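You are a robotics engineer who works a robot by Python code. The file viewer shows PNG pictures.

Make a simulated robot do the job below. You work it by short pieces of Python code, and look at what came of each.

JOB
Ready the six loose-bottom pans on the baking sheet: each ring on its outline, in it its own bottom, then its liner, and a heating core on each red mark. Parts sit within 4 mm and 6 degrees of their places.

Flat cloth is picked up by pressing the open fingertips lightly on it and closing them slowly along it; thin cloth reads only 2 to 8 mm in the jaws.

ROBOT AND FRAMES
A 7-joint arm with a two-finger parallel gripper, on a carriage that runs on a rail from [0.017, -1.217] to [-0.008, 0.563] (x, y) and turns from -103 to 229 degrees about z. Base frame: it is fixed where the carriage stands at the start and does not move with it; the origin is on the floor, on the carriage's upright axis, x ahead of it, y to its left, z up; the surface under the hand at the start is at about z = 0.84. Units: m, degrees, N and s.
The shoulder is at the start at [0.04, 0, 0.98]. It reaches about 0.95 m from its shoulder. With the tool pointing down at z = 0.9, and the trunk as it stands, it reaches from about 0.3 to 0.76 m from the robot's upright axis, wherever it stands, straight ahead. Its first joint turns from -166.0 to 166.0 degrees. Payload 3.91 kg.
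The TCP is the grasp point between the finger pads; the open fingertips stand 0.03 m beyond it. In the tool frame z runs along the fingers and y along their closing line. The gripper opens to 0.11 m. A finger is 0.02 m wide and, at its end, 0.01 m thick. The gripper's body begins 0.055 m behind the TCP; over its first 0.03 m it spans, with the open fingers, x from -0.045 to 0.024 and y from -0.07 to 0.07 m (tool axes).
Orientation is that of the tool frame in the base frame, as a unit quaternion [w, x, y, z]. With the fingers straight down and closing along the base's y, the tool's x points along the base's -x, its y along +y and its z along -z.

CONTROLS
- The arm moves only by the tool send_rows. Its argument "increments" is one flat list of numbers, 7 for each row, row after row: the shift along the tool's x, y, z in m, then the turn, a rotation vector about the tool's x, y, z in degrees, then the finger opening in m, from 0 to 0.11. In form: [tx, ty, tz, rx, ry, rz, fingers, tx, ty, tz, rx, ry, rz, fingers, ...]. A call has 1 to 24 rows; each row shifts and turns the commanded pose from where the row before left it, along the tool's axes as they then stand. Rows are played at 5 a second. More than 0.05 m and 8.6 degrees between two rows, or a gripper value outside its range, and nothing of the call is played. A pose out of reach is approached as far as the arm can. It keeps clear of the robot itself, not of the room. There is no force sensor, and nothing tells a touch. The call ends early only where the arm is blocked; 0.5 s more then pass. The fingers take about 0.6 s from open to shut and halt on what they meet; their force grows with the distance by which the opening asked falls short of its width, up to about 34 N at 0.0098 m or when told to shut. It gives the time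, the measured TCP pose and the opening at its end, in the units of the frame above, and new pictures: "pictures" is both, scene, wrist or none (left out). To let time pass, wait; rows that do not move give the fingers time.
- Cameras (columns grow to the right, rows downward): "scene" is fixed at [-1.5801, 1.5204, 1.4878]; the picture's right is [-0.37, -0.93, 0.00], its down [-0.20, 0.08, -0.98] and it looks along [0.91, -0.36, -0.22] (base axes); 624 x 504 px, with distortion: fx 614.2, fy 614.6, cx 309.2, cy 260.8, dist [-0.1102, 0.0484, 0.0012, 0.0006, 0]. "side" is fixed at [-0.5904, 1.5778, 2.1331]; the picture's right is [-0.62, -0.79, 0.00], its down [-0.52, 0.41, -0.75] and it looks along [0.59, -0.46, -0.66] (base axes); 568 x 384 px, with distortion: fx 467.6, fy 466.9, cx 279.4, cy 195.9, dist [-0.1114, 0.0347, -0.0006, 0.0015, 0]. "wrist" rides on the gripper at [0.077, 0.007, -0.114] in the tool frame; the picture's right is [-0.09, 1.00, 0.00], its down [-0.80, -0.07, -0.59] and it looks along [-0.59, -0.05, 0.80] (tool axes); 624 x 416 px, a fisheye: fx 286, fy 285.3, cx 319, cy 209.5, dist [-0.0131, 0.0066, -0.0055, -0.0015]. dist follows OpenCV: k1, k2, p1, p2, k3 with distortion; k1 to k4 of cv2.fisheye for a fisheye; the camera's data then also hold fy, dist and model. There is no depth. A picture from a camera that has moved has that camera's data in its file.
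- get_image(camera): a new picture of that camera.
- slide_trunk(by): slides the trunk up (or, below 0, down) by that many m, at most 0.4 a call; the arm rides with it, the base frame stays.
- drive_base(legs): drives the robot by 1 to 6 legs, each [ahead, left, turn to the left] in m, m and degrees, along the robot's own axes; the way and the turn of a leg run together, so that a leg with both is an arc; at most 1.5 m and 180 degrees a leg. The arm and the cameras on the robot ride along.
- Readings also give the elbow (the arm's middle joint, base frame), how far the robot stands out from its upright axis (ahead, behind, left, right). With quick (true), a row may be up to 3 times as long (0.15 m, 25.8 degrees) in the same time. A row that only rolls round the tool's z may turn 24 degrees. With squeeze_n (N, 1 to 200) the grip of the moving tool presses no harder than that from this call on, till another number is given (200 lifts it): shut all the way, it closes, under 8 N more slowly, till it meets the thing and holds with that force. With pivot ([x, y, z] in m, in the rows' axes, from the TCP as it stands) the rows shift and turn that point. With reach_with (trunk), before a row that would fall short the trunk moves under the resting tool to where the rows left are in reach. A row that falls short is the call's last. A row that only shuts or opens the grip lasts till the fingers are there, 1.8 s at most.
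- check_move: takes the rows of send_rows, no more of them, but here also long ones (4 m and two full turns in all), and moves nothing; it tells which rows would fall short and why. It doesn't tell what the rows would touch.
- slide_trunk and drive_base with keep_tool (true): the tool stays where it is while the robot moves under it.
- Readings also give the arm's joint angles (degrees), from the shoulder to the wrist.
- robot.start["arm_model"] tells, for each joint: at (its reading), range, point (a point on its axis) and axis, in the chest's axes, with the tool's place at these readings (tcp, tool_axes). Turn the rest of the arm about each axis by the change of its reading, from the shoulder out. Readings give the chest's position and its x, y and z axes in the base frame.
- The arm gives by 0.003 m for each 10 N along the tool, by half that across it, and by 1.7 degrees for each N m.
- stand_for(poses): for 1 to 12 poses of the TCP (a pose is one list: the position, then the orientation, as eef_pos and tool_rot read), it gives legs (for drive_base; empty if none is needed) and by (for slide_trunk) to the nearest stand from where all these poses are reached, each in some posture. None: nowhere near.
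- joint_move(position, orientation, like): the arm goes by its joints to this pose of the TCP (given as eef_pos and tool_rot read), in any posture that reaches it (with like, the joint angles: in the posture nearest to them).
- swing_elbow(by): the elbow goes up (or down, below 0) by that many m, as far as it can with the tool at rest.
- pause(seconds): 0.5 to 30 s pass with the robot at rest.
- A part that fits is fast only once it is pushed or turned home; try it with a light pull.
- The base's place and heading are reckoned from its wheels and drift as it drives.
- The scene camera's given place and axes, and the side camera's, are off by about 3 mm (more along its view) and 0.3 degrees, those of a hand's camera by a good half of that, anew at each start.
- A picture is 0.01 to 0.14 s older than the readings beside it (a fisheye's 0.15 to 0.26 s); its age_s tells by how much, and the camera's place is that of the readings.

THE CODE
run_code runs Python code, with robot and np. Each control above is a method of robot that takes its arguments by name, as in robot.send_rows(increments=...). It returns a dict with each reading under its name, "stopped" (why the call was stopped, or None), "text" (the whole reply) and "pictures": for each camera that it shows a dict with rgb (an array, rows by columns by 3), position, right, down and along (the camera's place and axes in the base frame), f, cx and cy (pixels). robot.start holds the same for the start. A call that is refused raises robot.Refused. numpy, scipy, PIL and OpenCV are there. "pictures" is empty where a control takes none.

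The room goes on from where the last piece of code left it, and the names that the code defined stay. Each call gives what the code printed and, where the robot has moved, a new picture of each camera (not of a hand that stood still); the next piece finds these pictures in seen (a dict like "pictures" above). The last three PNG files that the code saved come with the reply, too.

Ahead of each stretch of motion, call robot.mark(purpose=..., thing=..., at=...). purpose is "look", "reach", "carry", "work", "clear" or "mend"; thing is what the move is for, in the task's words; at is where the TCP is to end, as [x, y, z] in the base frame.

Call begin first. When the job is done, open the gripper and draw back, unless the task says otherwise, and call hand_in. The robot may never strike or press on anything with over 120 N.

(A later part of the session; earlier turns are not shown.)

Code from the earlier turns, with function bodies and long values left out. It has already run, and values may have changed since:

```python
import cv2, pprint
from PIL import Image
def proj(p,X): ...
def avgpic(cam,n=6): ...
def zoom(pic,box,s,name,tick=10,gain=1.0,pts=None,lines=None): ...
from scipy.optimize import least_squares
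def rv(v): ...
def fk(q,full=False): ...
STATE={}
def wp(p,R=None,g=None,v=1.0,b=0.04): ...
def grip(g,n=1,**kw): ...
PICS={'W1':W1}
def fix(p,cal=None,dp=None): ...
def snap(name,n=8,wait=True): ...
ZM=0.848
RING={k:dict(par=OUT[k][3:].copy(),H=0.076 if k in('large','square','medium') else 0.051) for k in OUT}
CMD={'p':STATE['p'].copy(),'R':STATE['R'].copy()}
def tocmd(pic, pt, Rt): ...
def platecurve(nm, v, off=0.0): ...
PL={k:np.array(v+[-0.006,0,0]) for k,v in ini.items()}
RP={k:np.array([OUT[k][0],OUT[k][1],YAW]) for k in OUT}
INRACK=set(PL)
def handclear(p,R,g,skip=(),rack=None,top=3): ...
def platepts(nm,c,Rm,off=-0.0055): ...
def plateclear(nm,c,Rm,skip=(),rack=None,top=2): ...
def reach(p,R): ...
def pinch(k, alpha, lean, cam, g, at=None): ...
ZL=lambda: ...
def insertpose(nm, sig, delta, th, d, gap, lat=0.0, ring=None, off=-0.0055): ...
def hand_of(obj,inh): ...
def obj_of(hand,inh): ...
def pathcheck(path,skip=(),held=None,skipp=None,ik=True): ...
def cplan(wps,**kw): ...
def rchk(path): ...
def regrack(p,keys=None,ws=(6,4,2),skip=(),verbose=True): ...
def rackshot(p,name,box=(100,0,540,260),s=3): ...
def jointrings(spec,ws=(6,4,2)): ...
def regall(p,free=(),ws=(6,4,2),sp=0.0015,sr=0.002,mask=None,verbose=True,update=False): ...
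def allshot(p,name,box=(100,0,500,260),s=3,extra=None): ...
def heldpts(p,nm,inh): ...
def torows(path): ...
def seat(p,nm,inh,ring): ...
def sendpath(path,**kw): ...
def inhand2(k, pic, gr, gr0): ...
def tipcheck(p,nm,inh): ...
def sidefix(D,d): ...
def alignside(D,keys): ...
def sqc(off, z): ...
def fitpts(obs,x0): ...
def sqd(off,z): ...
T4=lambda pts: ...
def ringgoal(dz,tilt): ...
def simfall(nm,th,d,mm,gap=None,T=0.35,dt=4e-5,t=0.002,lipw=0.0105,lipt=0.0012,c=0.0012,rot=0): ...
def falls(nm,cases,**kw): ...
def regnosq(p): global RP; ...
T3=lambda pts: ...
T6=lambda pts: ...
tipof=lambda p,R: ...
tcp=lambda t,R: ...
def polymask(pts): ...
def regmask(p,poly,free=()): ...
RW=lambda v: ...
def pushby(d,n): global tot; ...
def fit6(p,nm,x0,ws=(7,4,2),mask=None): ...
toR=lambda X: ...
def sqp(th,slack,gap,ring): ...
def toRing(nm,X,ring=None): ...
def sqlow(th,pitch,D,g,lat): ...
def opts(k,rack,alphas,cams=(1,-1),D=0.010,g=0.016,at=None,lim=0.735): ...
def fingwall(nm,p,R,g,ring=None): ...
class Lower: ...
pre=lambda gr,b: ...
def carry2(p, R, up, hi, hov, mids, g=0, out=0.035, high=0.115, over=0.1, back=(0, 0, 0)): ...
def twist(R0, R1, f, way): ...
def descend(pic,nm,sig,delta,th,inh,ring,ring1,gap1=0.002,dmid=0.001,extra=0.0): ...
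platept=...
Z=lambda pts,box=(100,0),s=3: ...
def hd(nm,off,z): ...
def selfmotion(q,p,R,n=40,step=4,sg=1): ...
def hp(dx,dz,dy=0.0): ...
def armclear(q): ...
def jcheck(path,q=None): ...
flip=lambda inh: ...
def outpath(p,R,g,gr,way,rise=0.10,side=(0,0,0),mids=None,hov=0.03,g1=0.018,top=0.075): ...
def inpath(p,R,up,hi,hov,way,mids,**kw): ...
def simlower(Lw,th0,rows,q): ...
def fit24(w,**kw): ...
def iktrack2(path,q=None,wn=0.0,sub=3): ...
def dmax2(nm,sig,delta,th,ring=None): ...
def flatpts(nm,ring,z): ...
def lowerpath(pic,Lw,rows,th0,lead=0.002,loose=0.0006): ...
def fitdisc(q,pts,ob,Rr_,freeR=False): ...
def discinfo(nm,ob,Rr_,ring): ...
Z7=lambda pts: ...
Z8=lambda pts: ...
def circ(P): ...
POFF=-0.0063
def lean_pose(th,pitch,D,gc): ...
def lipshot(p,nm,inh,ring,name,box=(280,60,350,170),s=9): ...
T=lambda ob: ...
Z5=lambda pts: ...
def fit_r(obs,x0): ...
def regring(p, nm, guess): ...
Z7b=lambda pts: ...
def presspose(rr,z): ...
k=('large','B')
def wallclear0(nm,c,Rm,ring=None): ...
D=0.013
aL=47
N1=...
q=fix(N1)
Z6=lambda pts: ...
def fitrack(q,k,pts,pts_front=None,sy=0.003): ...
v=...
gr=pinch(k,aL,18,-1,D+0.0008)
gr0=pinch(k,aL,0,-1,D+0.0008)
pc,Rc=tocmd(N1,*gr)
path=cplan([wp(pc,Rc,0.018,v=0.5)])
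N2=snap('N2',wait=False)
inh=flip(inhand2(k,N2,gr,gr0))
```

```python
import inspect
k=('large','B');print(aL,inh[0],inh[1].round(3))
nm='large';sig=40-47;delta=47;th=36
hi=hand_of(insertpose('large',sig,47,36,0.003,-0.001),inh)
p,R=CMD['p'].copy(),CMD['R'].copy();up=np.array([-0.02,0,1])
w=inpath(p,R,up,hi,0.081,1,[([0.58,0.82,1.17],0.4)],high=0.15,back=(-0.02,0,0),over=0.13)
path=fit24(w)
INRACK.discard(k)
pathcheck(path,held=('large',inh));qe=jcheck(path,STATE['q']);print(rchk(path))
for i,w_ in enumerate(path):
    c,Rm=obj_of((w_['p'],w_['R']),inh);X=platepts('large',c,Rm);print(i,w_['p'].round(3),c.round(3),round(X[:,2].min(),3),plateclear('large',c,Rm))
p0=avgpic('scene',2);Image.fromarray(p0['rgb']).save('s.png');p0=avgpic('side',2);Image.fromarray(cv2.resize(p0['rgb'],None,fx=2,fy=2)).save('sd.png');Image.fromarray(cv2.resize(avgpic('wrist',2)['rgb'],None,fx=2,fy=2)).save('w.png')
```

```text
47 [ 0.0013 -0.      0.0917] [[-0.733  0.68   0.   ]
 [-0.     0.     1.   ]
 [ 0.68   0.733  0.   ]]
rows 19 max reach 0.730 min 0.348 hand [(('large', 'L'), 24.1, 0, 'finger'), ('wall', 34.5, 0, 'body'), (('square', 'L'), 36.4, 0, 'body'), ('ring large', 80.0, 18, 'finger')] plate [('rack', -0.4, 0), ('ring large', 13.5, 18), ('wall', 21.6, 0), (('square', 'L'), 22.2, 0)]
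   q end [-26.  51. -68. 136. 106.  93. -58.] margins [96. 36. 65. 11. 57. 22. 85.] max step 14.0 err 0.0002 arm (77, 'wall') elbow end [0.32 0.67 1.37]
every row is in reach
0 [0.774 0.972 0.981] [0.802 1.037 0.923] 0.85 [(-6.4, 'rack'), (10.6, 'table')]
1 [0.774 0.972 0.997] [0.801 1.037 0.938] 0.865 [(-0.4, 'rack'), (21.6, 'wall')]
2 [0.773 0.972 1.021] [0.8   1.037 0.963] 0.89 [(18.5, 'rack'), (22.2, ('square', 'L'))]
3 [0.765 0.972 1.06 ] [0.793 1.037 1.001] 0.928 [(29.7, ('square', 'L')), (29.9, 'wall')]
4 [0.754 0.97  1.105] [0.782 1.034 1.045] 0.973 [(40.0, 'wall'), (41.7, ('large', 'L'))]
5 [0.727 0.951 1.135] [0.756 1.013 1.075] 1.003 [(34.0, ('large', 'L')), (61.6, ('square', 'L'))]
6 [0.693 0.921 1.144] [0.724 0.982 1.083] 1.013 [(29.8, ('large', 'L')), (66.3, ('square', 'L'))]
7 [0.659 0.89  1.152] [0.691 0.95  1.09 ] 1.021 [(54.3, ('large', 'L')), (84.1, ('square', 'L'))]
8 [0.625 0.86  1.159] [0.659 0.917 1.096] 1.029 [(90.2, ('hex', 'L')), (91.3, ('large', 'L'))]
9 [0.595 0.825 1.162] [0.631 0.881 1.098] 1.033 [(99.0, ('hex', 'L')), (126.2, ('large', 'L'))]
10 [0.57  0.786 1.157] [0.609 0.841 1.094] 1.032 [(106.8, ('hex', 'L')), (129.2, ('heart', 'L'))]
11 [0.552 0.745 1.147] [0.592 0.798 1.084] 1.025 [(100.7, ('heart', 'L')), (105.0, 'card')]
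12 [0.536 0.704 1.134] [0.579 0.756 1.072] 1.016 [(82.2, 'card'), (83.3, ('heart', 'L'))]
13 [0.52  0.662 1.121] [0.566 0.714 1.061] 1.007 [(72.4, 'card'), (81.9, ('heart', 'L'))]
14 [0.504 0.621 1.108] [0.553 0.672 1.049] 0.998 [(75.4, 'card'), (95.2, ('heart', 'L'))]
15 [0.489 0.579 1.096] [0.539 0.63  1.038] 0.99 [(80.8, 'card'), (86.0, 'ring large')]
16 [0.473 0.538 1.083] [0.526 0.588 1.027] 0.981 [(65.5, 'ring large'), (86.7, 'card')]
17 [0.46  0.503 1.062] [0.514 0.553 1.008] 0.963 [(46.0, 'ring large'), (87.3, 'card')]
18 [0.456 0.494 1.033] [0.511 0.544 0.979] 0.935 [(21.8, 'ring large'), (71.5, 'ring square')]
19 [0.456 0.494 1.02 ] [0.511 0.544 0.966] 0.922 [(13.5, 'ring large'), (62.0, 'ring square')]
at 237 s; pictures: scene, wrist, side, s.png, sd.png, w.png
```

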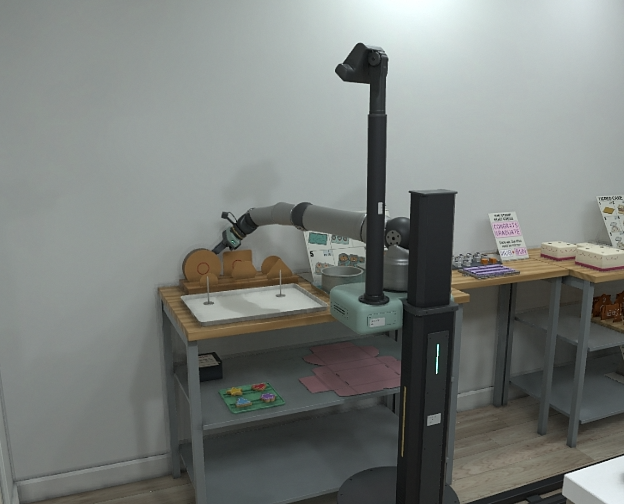

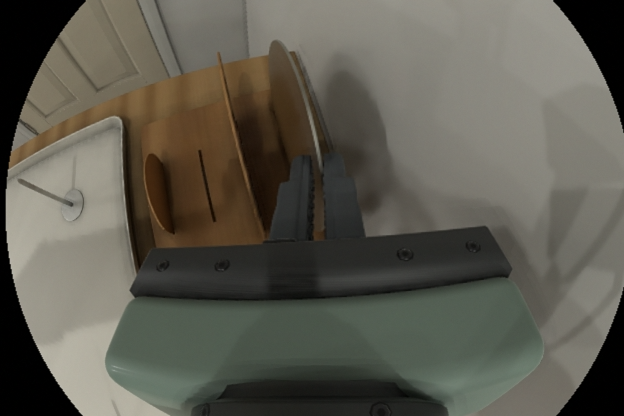

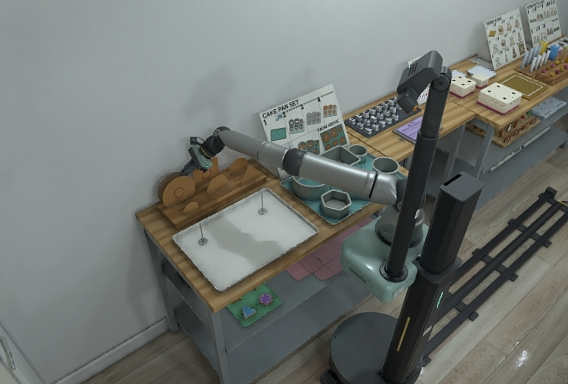

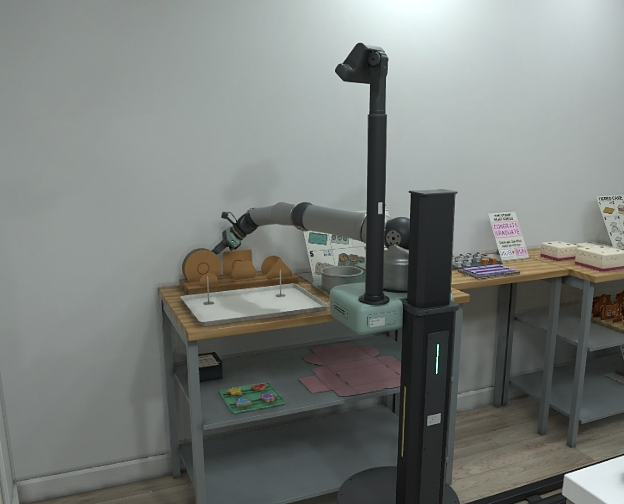

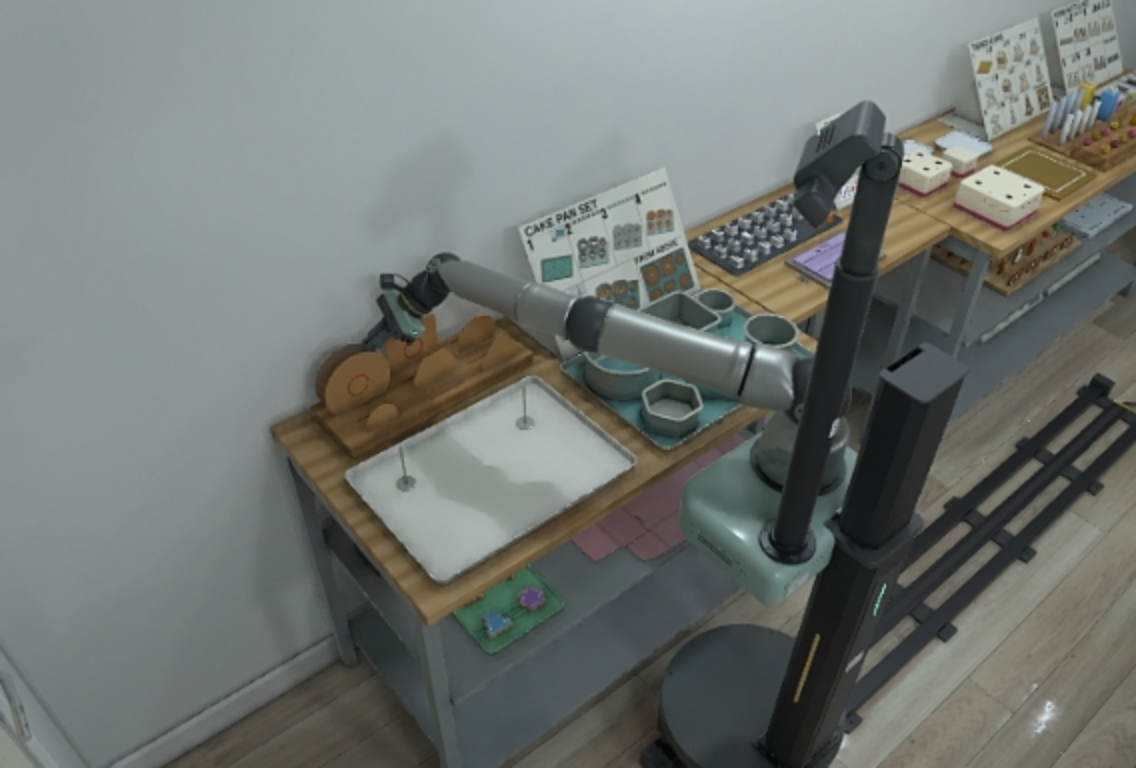

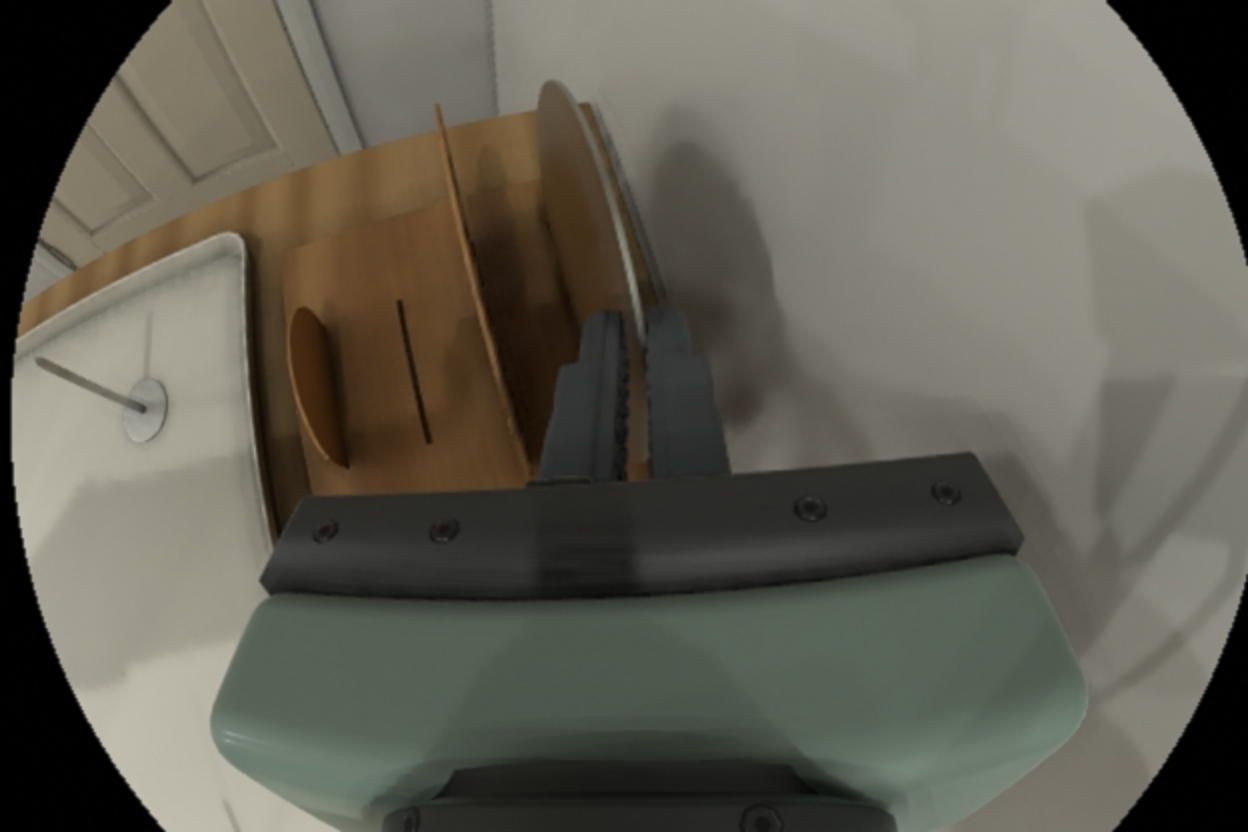

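```python
robot.mark(purpose='carry',thing='large bottom',at=list(hi[0]))
r=sendpath(path)
N3=snap('N3');o=regall(N3,free=['large']);print('tip',tipcheck(N3,'large',inh),'open',STATE['open'])
seat(N3,'large',inh,o['large'])
allshot(N3,'a.png',extra=heldpts(N3,'large',inh),box=(150,0,500,260))
```

```text
rows 19 t 240.9 p [0.4563 0.4942 1.0184] err mm [-0.   0.1 -1.8] deg [-0.05  0.16 -0.42] open 0.0011 q [-27.3, 54.9, -70.7, 135.9, 108.3, 97.1, -57.0]
cam [-2.46 -2.43 -2.84 -0.08  0.09 -0.  ] outline pts 82 med 0.33
   [('large', -0.1, -0.0, 0.0), ('hex', -0.5, -2.8, -0.1), ('heart', 0.2, -0.0, -1.4), ('medium', -1.3, -7.3, -0.0)]
tip [308.276   32.5275] open 0.0011
tilt 36.4 d 0.6 lat -0.8 gap 76.2 wall,low (None, 15.7)
at 241 s; pictures: scene, wrist, side, a.png
```

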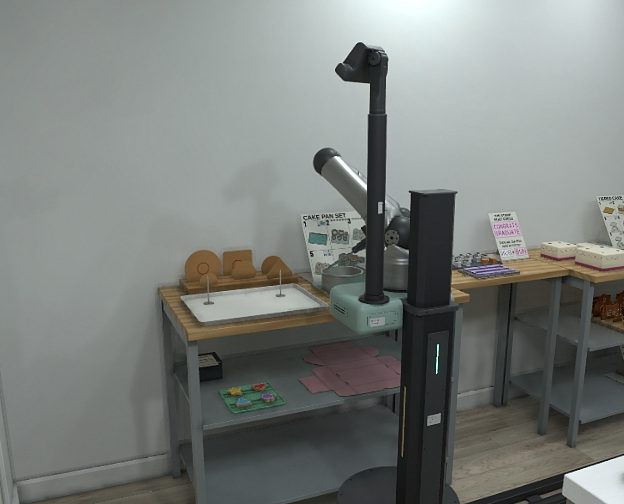

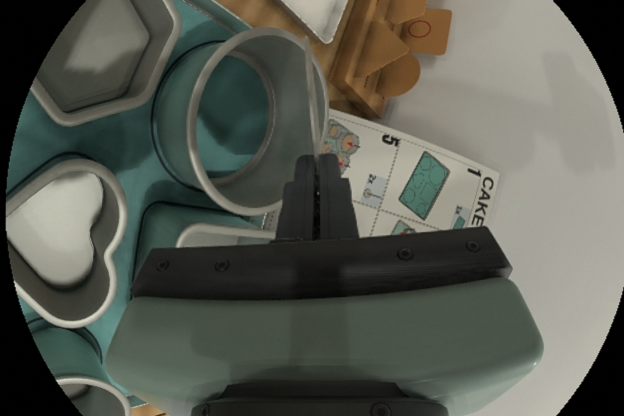

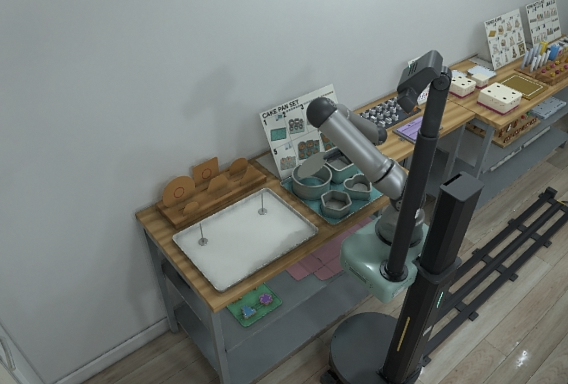

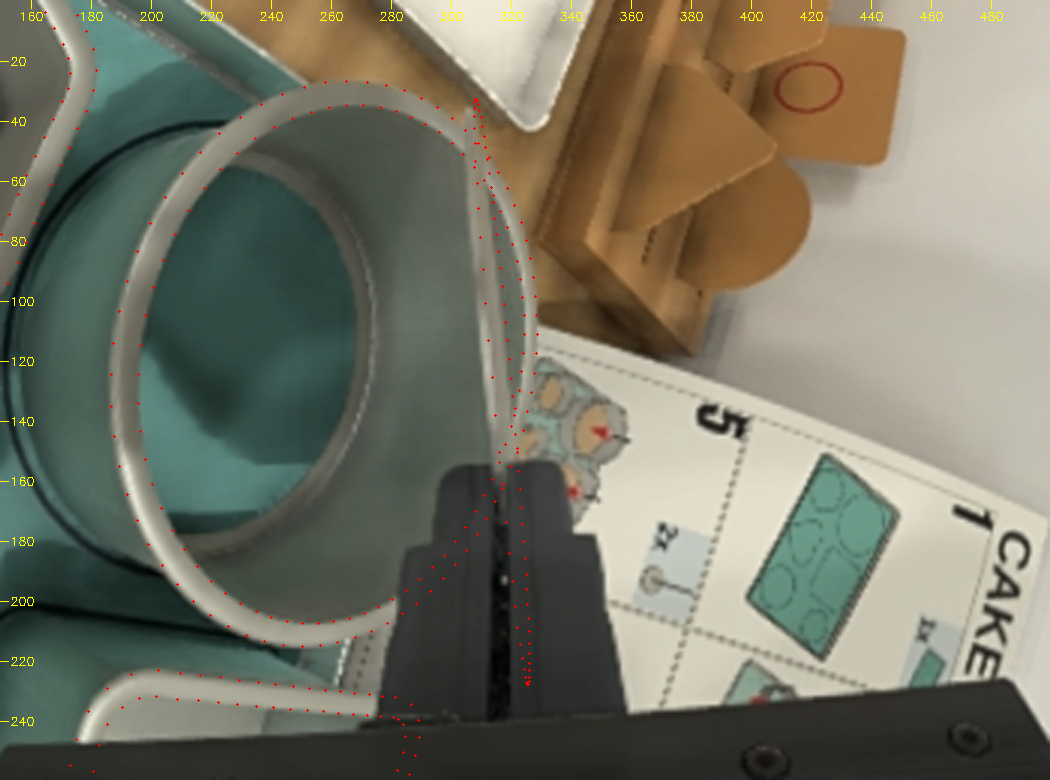

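```python
q=fix(N3);pts=proj(q,heldpts(N3,'large',inh))
Image.fromarray(np.hstack([zoom(N3,(290,20,340,165),7,None,tick=10,gain=1.5,pts=pts),zoom(N3,(290,20,340,165),7,None,tick=10,gain=1.5)])).save('a.png')
Image.fromarray(np.hstack([zoom(N3,(292,24,324,64),18,None,tick=5,gain=1.5,pts=pts),zoom(N3,(292,24,324,64),18,None,tick=5,gain=1.5)])).save('b.png')
# sensitivity
for d in ([0.001,0,0],[0,0.001,0],[0,0,0.001]):
    print(d,tipcheck(N3,'large',(inh[0]+d,inh[1]))-tipcheck(N3,'large',inh))
ps=avgpic('side',8);qs=ps
X=heldpts(N3,'large',inh);uv=proj(ps,X);print(uv.min(0),uv.max(0))
Image.fromarray(np.hstack([zoom(ps,(280,135,350,205),8,None,gain=1.4,pts=uv[::3]),zoom(ps,(280,135,350,205),8,None,gain=1.4)])).save('c.png')
```

```text
[0.001, 0, 0] [-0.1428 -1.348 ]
[0, 0.001, 0] [ 1.456  -0.1424]
[0, 0, 0.001] [ 0.0419 -0.0171]
[297.1074 153.5001] [327.4708 179.1851]
at 241 s; pictures: a.png, b.png, c.png
```

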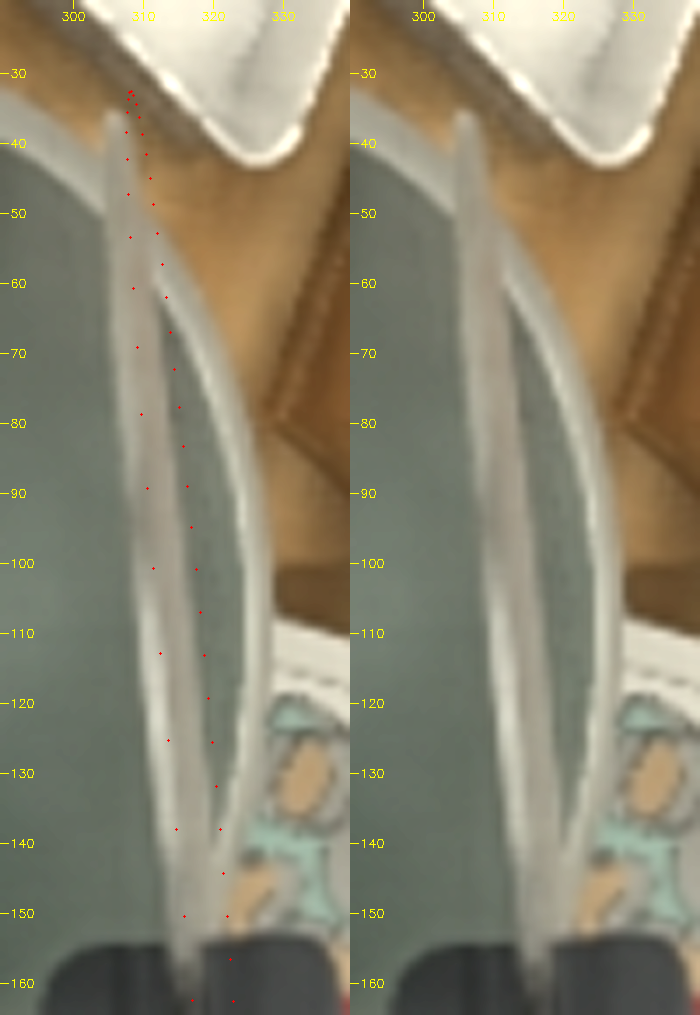

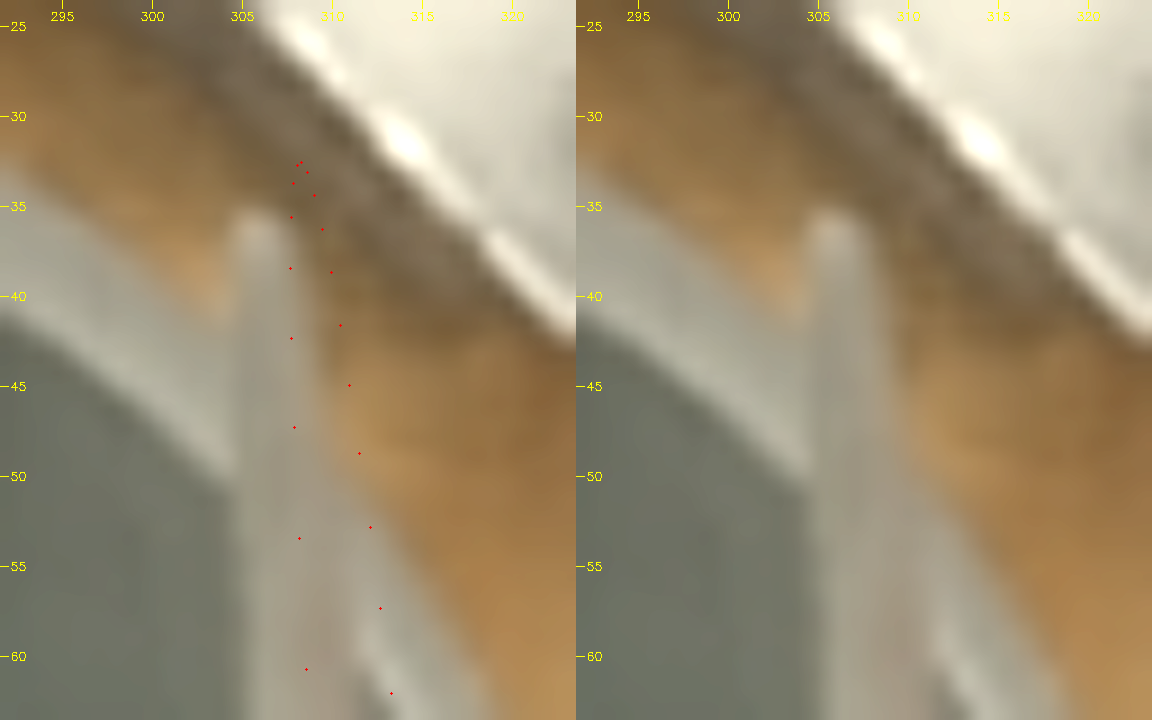

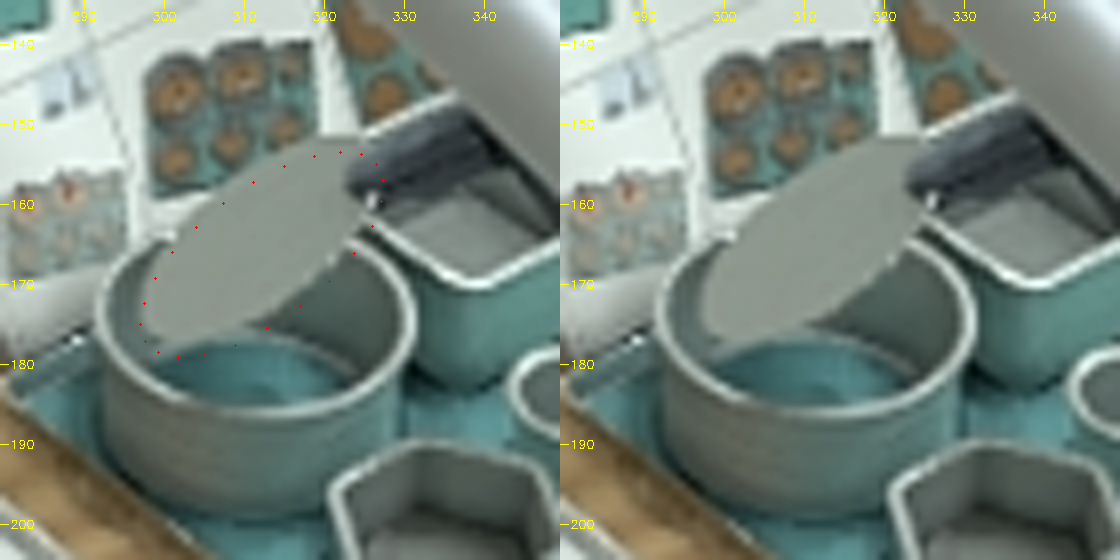

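```python
inh=(inh[0]+[-0.002,0,0],inh[1]);print(tipcheck(N3,'large',inh));ring=o['large'].copy();RP['large']=ring.copy();seat(N3,'large',inh,ring)
print(ZL()-ZM,dmax2('large',sig,47,36,ring))
T=lambda ob:tocmd(N3,*hand_of(ob,inh));ins=lambda d,g,t=36:insertpose('large',sig,47,t,d,g,ring=ring)
w=[wp(*T(ins(0.001,0.066)),0.0,v=0.25,b=0.003),wp(*T(ins(0.001,0.026)),0.0,v=0.2,b=0.003),wp(*T(ins(0.003,0.008)),0.0,v=0.25,b=0.002),wp(*T(ins(0.003,0.003)),0.0,v=0.1)]
path=cplan(w);pathcheck(path,skip=('ring large',));qe=jcheck(path,STATE['q'])
h=hand_of(ins(0.003,-0.001),inh);print('fingwall',fingwall('large',*h,0.002,ring),fingwall('large',*h,0.005,ring))
Lw=Lower('large',sig,47,inh,ring);dn=Lw.dn;print(Lw.D0,Lw.xA,Lw.sy,np.degrees(Lw.al),dn)
RM=0.0802+POFF;lowM=np.r_[ring[:2],ZM]+dn*0.0625
def leanrows(n=18,th0=35.3,th1=31,p0=36,p1=99,D0=0.012,D1=0.014,g1=0.028):
    u=np.cumsum(np.minimum(np.minimum(np.arange(n)+1.0,(n-np.arange(n))*1.2),2.5));u/=u[-1];out=[]
    for i,v in enumerate(u):
        out.append((th0+(th1-th0)*v**1.5,p0+(p1-p0)*v,D0+(D1-D0)*v,min(g1,0.005+0.004*(i//2))if i<14 else g1))
    return out
rows=leanrows();P=[dict(p=h[0],R=h[1],g=0)]*2
for r_ in rows:
    hh=lean_pose(*r_);P.append(dict(p=hh[0],R=hh[1],g=r_[3]));need=r_[2]*np.tan(np.radians(min(r_[1]-r_[0],80)))+0.002/np.cos(np.radians(r_[1]-r_[0]))
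    print(np.round([r_[0],r_[1],r_[2]*1e3,r_[3]*1e3,need*1e3],1),'wall',fingwall('large',*hh,r_[3],ring),'reach %.3f'%reach(*hh),handclear(*hh,r_[3],skip=('ring large',),top=1))
jcheck(P,qe)
```

```text
[308.5612  35.224 ]
tilt 36.4 d 0.6 lat -2.8 gap 76.2 wall,low (None, 15.6)
0.0012999999999999678 0.006232893458645027
rows 8 max reach 0.356 min 0.348 hand [('ring square', 25.7, 7, 'body'), ('ring heart', 40.2, 7, 'body'), ('ring hex', 51.2, 7, 'body')]
   q end [-22.  64. -60. 135. 117.  99. -64.] margins [138.  54.  78.  11.  47.  16. 108.] max step 2.0 err 0.0000 arm (111, 'ring medium') elbow end [0.37 0.67 1.29]
fingwall 9.4 7.9
0.012129255461543365 -0.0005243088418439349 1.0 0.15963596373821226 [0.7557 0.655  0.    ]
[35.3 37.5 12.   5.   2.5] wall 7.8 reach 0.356 [(25.4, 'ring square', 'body')]
[35.2 40.5 12.1  5.   3.1] wall 8.0 reach 0.357 [(27.6, 'ring square', 'body')]
[35.1 44.3 12.3  9.   4. ] wall 8.1 reach 0.359 [(31.1, 'ring square', 'body')]
[34.9 48.1 12.4  9.   5. ] wall 8.1 reach 0.361 [(34.7, 'ring square', 'body')]
[34.8 51.9 12.5 13.   6. ] wall 7.9 reach 0.366 [(37.3, 'ring square', 'finger')]
[34.5 55.7 12.6 13.   7. ] wall 7.6 reach 0.370 [(37.6, 'ring square', 'finger')]
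[34.3 59.5 12.7 17.   8.2] wall 7.2 reach 0.376 [(37.9, 'ring square', 'finger')]
[34.1 63.3 12.9 17.   9.5] wall 6.7 reach 0.382 [(38.3, 'ring square', 'finger')]
[33.8 67.  13.  21.  10.9] wall 6.1 reach 0.390 [(38.6, 'ring square', 'finger')]
[33.5 70.8 13.1 21.  12.5] wall 5.5 reach 0.397 [(38.9, 'ring square', 'finger')]
[33.2 74.6 13.2 25.  14.3] wall 4.9 reach 0.406 [(39.3, 'ring square', 'finger')]
[32.9 78.4 13.3 25.  16.4] wall 4.2 reach 0.414 [(39.6, 'ring square', 'finger')]
[32.6 82.2 13.5 28.  18.9] wall 3.6 reach 0.424 [(39.7, 'ring square', 'finger')]
[32.3 86.  13.6 28.  21.9] wall 2.9 reach 0.433 [(39.5, 'ring square', 'finger')]
[31.9 89.8 13.7 28.  25.6] wall 2.2 reach 0.443 [(39.2, 'ring square', 'finger')]
[31.5 93.5 13.8 28.  30.3] wall 0.9 reach 0.452 [(38.5, 'ring square', 'finger')]
[31.2 97.2 13.9 28.  36.2] wall -0.4 reach 0.461 [(37.8, 'ring square', 'finger')]
[31. 99. 14. 28. 40.] wall -1.0 reach 0.466 [(37.5, 'ring square', 'finger')]
   q end [-49.  78. -80. 114.  74.  74. -11.] margins [115.  40.  67.  12.  46.  16. 107.] max step 4.0 err 0.0001 arm (106, 'ring medium') elbow end [0.3  0.82 1.21]
at 241 s; pictures: none, as the robot has not moved
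```

```python
robot.mark(purpose='carry',thing='large bottom',at=list(path[-1]['p']))
r=sendpath(path)
N4=snap('N4');o=regall(N4,free=['large']);print('tip',tipcheck(N4,'large',inh),'open',STATE['open'])
seat(N4,'large',inh,o['large'])
allshot(N4,'a.png',extra=heldpts(N4,'large',inh),box=(150,0,450,260))
lipshot(N4,'large',inh,o['large'],'b.png',box=(280,20,350,160),s=7)
```

```text
rows 8 t 243.4 p [0.4562 0.4973 0.9441] err mm [-0.   0.  -1.4] deg [-0.01 -0.17  0.01] open 0.0011 q [-20.3, 61.1, -57.7, 134.8, 116.0, 96.2, -65.6]
cam [-1.51 -2.27 -1.31 -0.06  0.02  0.06] outline pts 47 med 0.36
   [('large', -0.3, 0.2, -0.0), ('hex', -0.5, -2.9, -0.2), ('heart', 0.5, -0.3, -1.3)]
tip [308.5612  35.224 ] open 0.0011
tilt 35.8 d 4.3 lat 0.5 gap 4.1 wall,low (1.17, 11.6)
at 244 s; pictures: scene, wrist, side, a.png, b.png
```

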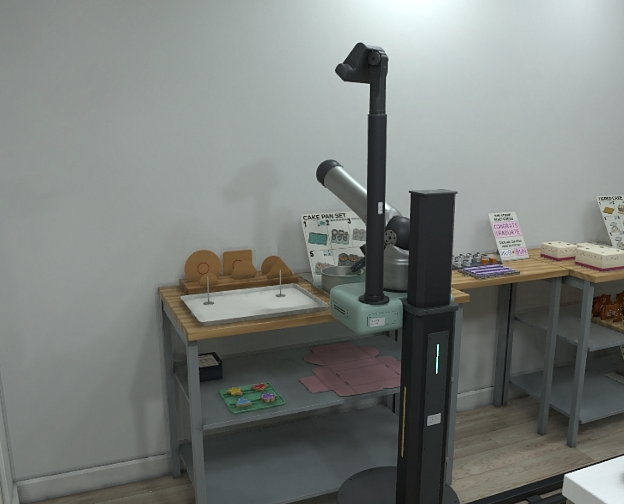

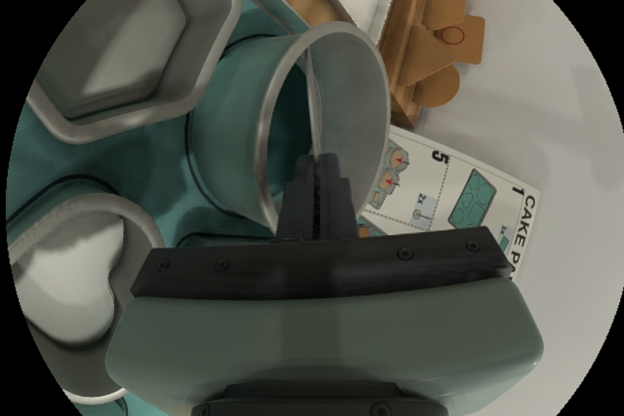

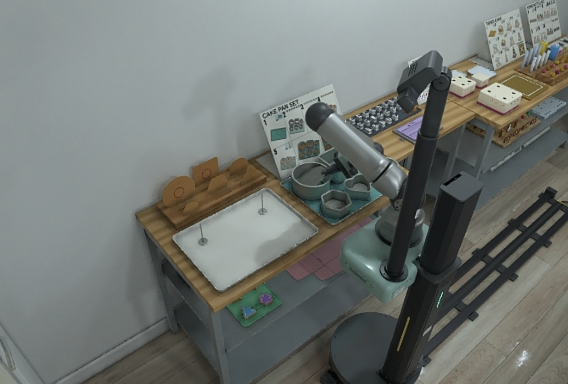

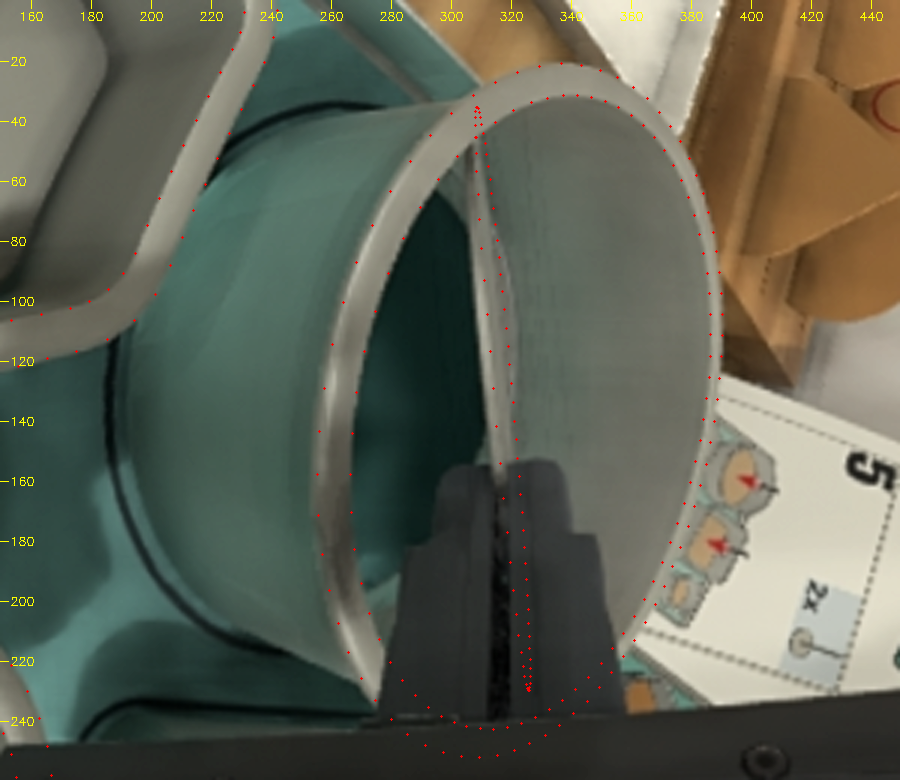

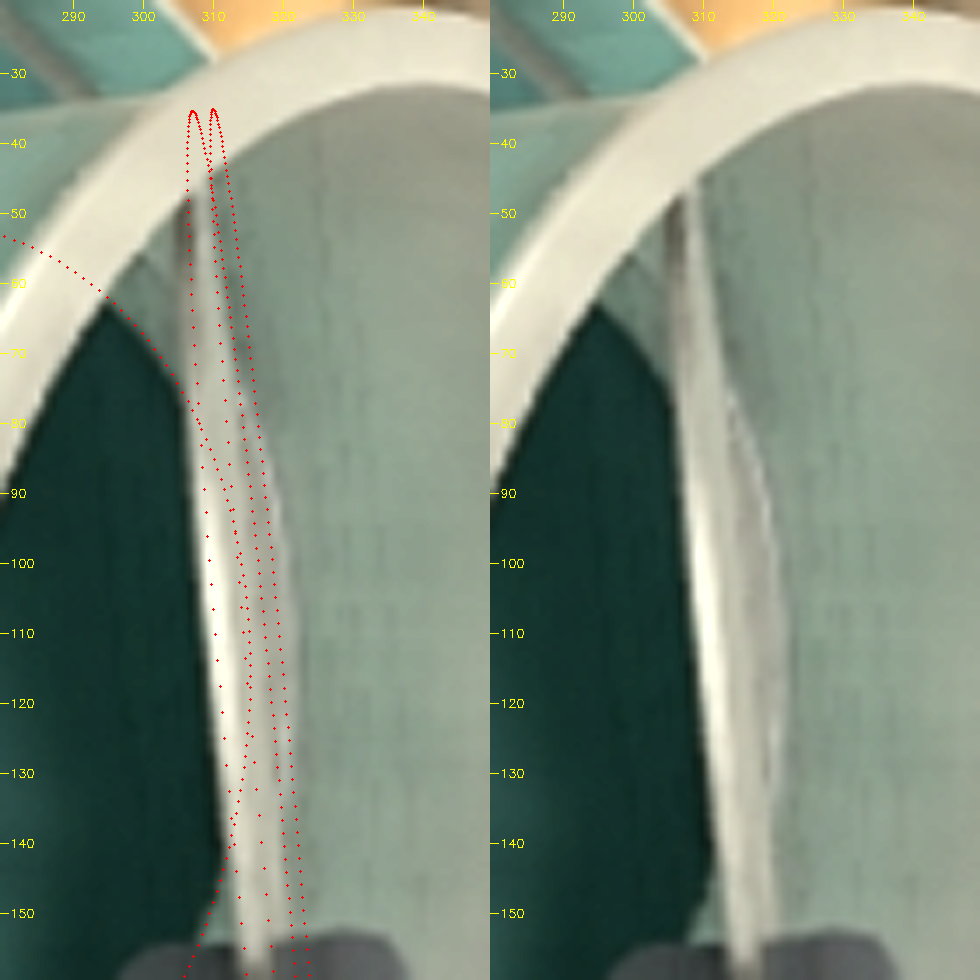

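```python
ring=o['large'].copy();RP['large']=ring.copy()
T=lambda ob:tocmd(N4,*hand_of(ob,inh))
path=cplan([wp(*T(insertpose('large',sig,47,35.8,0.0035,-0.0003,ring=ring)),0.0,v=0.1)])
r=sendpath(path);grip(0.005)
N5=snap('N5',wait=False);o=regall(N5,free=['large']);seat(N5,'large',inh,o['large'])
lipshot(N5,'large',inh,o['large'],'b.png',box=(280,20,350,180),s=6)
```

```text
rows 1 t 244.5 p [0.4561 0.4961 0.9405] err mm [ 0.2 -0.2 -0.2] deg [ 0.18 -0.41  0.08] open 0.0011 q [-19.3, 61.7, -56.8, 134.3, 116.3, 96.7, -66.0]
grip 0.005 -> 0.0039 t 245.2 p [0.4562 0.4965 0.9406] None
cam [-1.33 -2.17 -0.22 -0.09  0.04  0.1 ] outline pts 45 med 0.4
   [('large', 0.3, -0.0, -0.0), ('hex', -0.5, -3.1, -0.2), ('heart', 0.6, -0.2, -1.3)]
tilt 35.5 d 3.3 lat -0.3 gap 0.1 wall,low (1.47, 12.5)
at 245 s; pictures: scene, wrist, side, b.png
```

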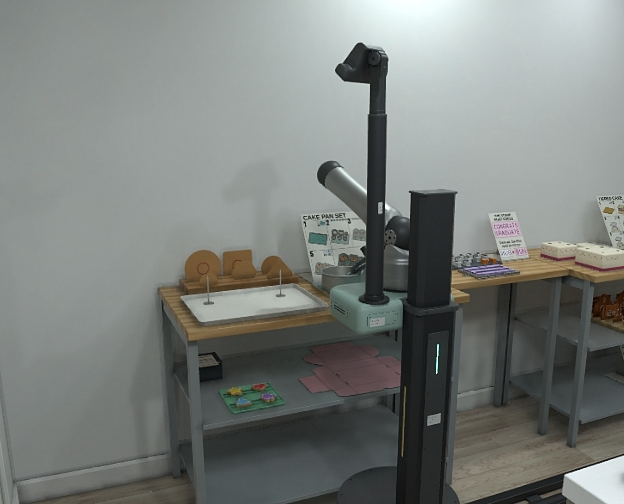

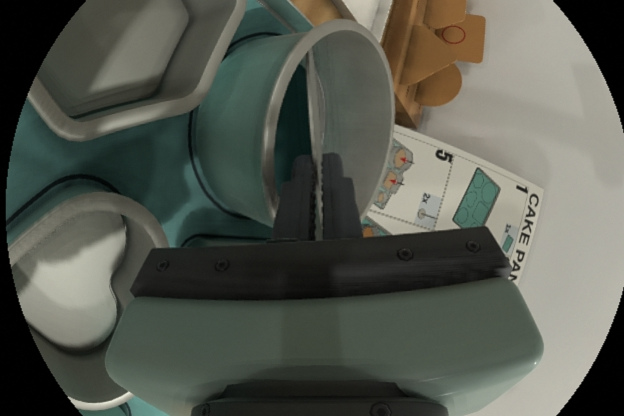

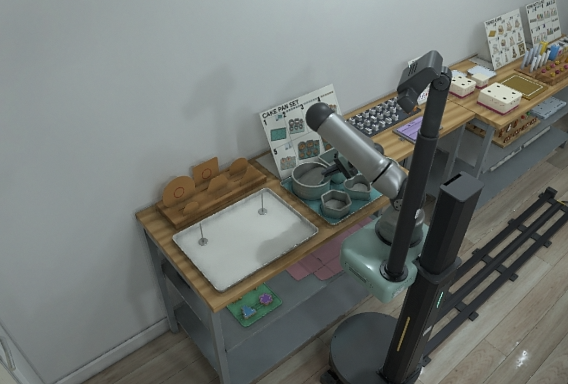

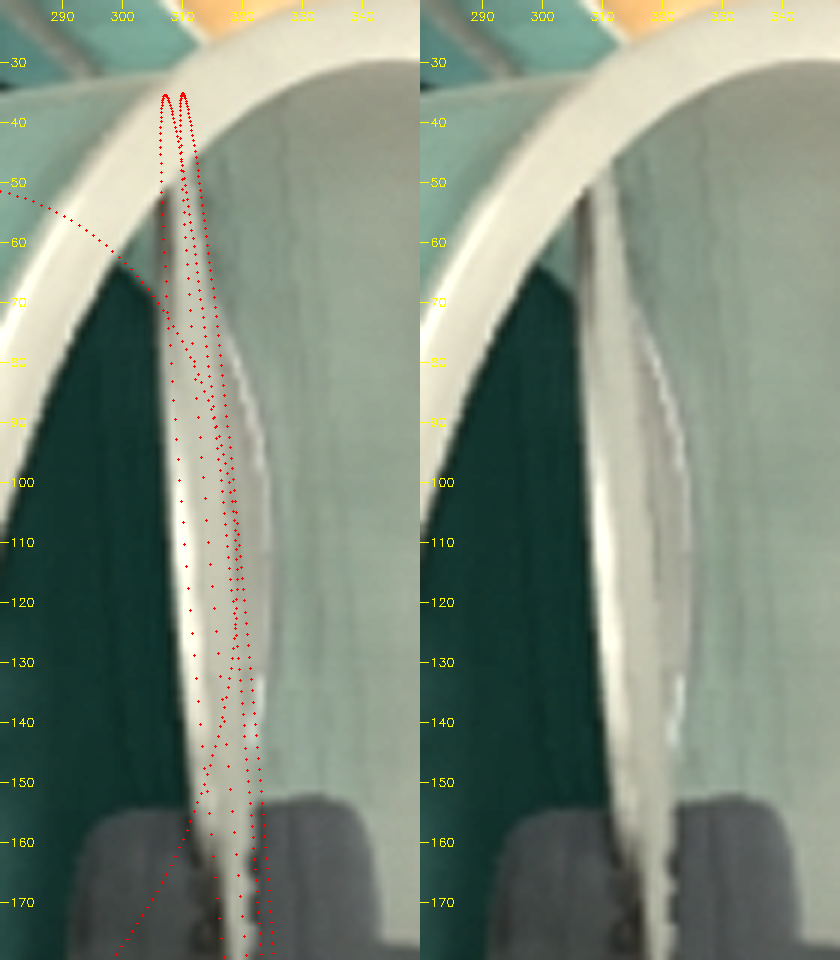

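```python
ring=np.array([0.5088,0.5417,0.016]);RP['large']=ring.copy()
q=fix(N5);A0=q['t']+q['R']@[0,-0.0025,0.03-0.012];print('A r,z',(np.r_[ring[:2],0]-A0)@dn,A0[2]-ZM)
lowM=np.r_[ring[:2],ZM]+dn*0.063
def leanrows(n=17,th0=35.2,th1=32.8,p0=35.5,p1=93,D0=0.012,D1=0.010,g1=0.033):
    u=np.cumsum(np.minimum(np.minimum(np.arange(n)+1.0,(n-np.arange(n))*1.2),2.5));u/=u[-1];out=[]
    for i,v in enumerate(u):
        out.append((th0+(th1-th0)*v**1.5,p0+(p1-p0)*v,D0+(D1-D0)*v,min(g1,0.005+0.004*(i//2))))
    return out
rows=leanrows();h0=lean_pose(35.2,35.5,0.012,0.005);e=(q['t']+0.02*q['R'][:,2])-(h0[0]+0.02*h0[1][:,2]);print('offset',(e*1e3).round(1))
path=[dict(p=CMD['p'].copy(),R=CMD['R'].copy(),g=0.005)];gp=0.005
for i,r_ in enumerate(rows):
    g=r_[3];gc=g-0.002 if g>gp else g;gp=g
    hh=lean_pose(r_[0],r_[1],r_[2],gc);pc,Rc=tocmd(N5,hh[0]+e*max(0,1-(i+1)/5),hh[1]);path.append(dict(p=pc,R=Rc,g=g))
    need=r_[2]*np.tan(np.radians(min(r_[1]-r_[0],80)))+0.002/np.cos(np.radians(r_[1]-r_[0]))
    print(np.round([r_[0],r_[1],r_[2]*1e3,g*1e3,need*1e3],1),'wall',fingwall('large',*hh,g,ring))
jcheck(path,STATE['q']);print(np.round(torows(path),4)[:, :])
```

```text
A r,z 0.05806769326299538 0.08591391266720849
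offset [ 0.1 -0.6  0.7]
[35.2 37.  11.9  5.   2.4] wall 7.8
[35.1 39.9 11.8  5.   3. ] wall 8.1
[35.1 43.6 11.7  9.   3.8] wall 7.4
[35.  47.3 11.6  9.   4.6] wall 8.5
[34.9 50.9 11.5 13.   5.4] wall 7.5
[34.7 54.6 11.3 13.   6.2] wall 8.4
[34.6 58.3 11.2 17.   7.1] wall 7.2
[34.5 62.  11.1 17.   8. ] wall 8.0
[34.3 65.6 11.  21.   9. ] wall 6.6
[34.1 69.3 10.8 21.  10.1] wall 7.2
[33.9 73.  10.7 25.  11.3] wall 5.8
[33.7 76.7 10.6 25.  12.6] wall 6.3
[33.5 80.4 10.4 29.  14. ] wall 4.7
[33.3 84.  10.3 29.  15.8] wall 5.2
[33.1 87.7 10.2 33.  17.8] wall 3.6
[32.9 91.2 10.1 33.  20.1] wall 3.9
[32.8 93.  10.  33.  21.5] wall 3.4
Traceback (most recent call last):
  File "code127", line 5, in jcheck
    Q,E=iktrack(path,q);m=np.minimum(Q-ARNG[:,0],ARNG[:,1]-Q).min(0);ac=[armclear(a) for a in Q]
        ~~~~~~~^^^^^^^^
  File "code130", line 5, in iktrack2
    for t in np.arange(1,sub+1)/sub: q,e=ikstep(q,a['p']+(b['p']-a['p'])*t,slerp(a['R'],b['R'],t),wn=wn)
                                         ~~~~~~^^^^^^^^^^^^^^^^^^^^^^^^^^^^^^^^^^^^^^^^^^^^^^^^^^^^^^^^^
  File "code48", line 56, in ikstep
    t,Rt,pts,axs=fk(q,True);e=np.r_[pc-t,0.25*Rot.from_matrix(Rc@Rt.T).as_rotvec()]
                 ~~^^^^^^^^
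  File "code5", line 14, in fk
    Ri=rv(AA[i]*np.radians(q[i]-A0[i])); t=R@(AP[i]-Ri@AP[i])+t; R=R@Ri
                                ~~^^^
IndexError: index 3 is out of bounds for axis 0 with size 3
at 245 s; pictures: none, as the robot has not moved
```

```python
am=robot.start['arm_model']
A0=np.array(am['at']);t_,R_=fk(STATE['q']);print(STATE['chest']+t_@STATE['cax'],STATE['p'])
jcheck(path,STATE['q']);print(np.round(torows(path),4))
```

```text
[0.4571 0.496  0.9407] [0.4562 0.4965 0.9406]
   q end [-49.  71. -78. 117.  75.  70. -14.] margins [115.  47.  69.  12.  48.  20. 107.] max step 4.0 err 0.0001 arm (111, 'ring medium') elbow end [0.3  0.81 1.25]
[[ 0.0003  0.0003  0.0002  1.443  -0.6081 -0.2996  0.005 ]
 [ 0.0001  0.0007  0.0002  2.9411  0.0071 -0.0154  0.005 ]
 [ 0.0001  0.0019  0.0003  3.6764  0.0089 -0.0192  0.009 ]
 [ 0.0001  0.0019  0.0004  3.6764  0.0089 -0.0192  0.009 ]
 [ 0.0001  0.0018  0.0005  3.6764  0.0089 -0.0192  0.013 ]
 [-0.      0.0019  0.0004  3.6764  0.0089 -0.0192  0.013 ]
 [-0.      0.0019  0.0005  3.6764  0.0089 -0.0192  0.017 ]
 [-0.      0.0018  0.0006  3.6764  0.0089 -0.0192  0.017 ]
 [-0.      0.0018  0.0007  3.6764  0.0089 -0.0192  0.021 ]
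 [-0.      0.0018  0.0008  3.6764  0.0089 -0.0192  0.021 ]
 [ 0.      0.0018  0.0009  3.6764  0.0089 -0.0192  0.025 ]
 [ 0.      0.0018  0.001   3.6764  0.0089 -0.0192  0.025 ]
 [ 0.      0.0019  0.0011  3.6764  0.0089 -0.0192  0.029 ]
 [ 0.      0.0019  0.0012  3.6764  0.0089 -0.0192  0.029 ]
 [ 0.      0.0019  0.0013  3.6764  0.0089 -0.0192  0.033 ]
 [ 0.      0.0019  0.0014  3.5294  0.0085 -0.0184  0.033 ]
 [ 0.      0.0005  0.0007  1.7647  0.0043 -0.0092  0.033 ]]
at 245 s; pictures: none, as the robot has not moved
```

```python
robot.mark(purpose='carry',thing='large bottom',at=list(path[-1]['p']))
r=sendpath(path)
N6=snap('N6');o=regall(N6,free=['large']);q=fix(N6)
At=q['t']+q['R']@[0,-0.0165,0.02];print('A r,z',(np.r_[ring[:2],0]-At)@dn,At[2]-ZM,'fingwall',fingwall('large',q['t'],q['R'],0.033,o['large']))
ob=insertpose('large',sig,47,32.8,0.063-RM*np.cos(np.radians(32.8))+0.0006,-0.0013,ring=o['large'])
allshot(N6,'a.png',extra=platept('large',ob),box=(200,0,560,260))
```

```text
rows 17 t 249.1 p [0.4765 0.5143 0.942 ] err mm [ 0.2 -0.6  0.6] deg [-0.11  0.14  0.27] open 0.0331 q [-48.3, 70.8, -77.5, 116.4, 74.4, 69.7, -13.5]
cam [-0.43 -0.1   1.79  0.1   0.07 -0.  ] outline pts 54 med 0.26
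   [('large', 1.8, 1.8, 0.0), ('hex', -1.3, -2.9, -0.2), ('heart', -0.1, -1.2, -1.3), ('medium', -1.1, -7.7, -0.0)]
A r,z 0.05841348518003648 0.08323347428833061 fingwall 3.8
at 250 s; pictures: scene, wrist, side, a.png
```

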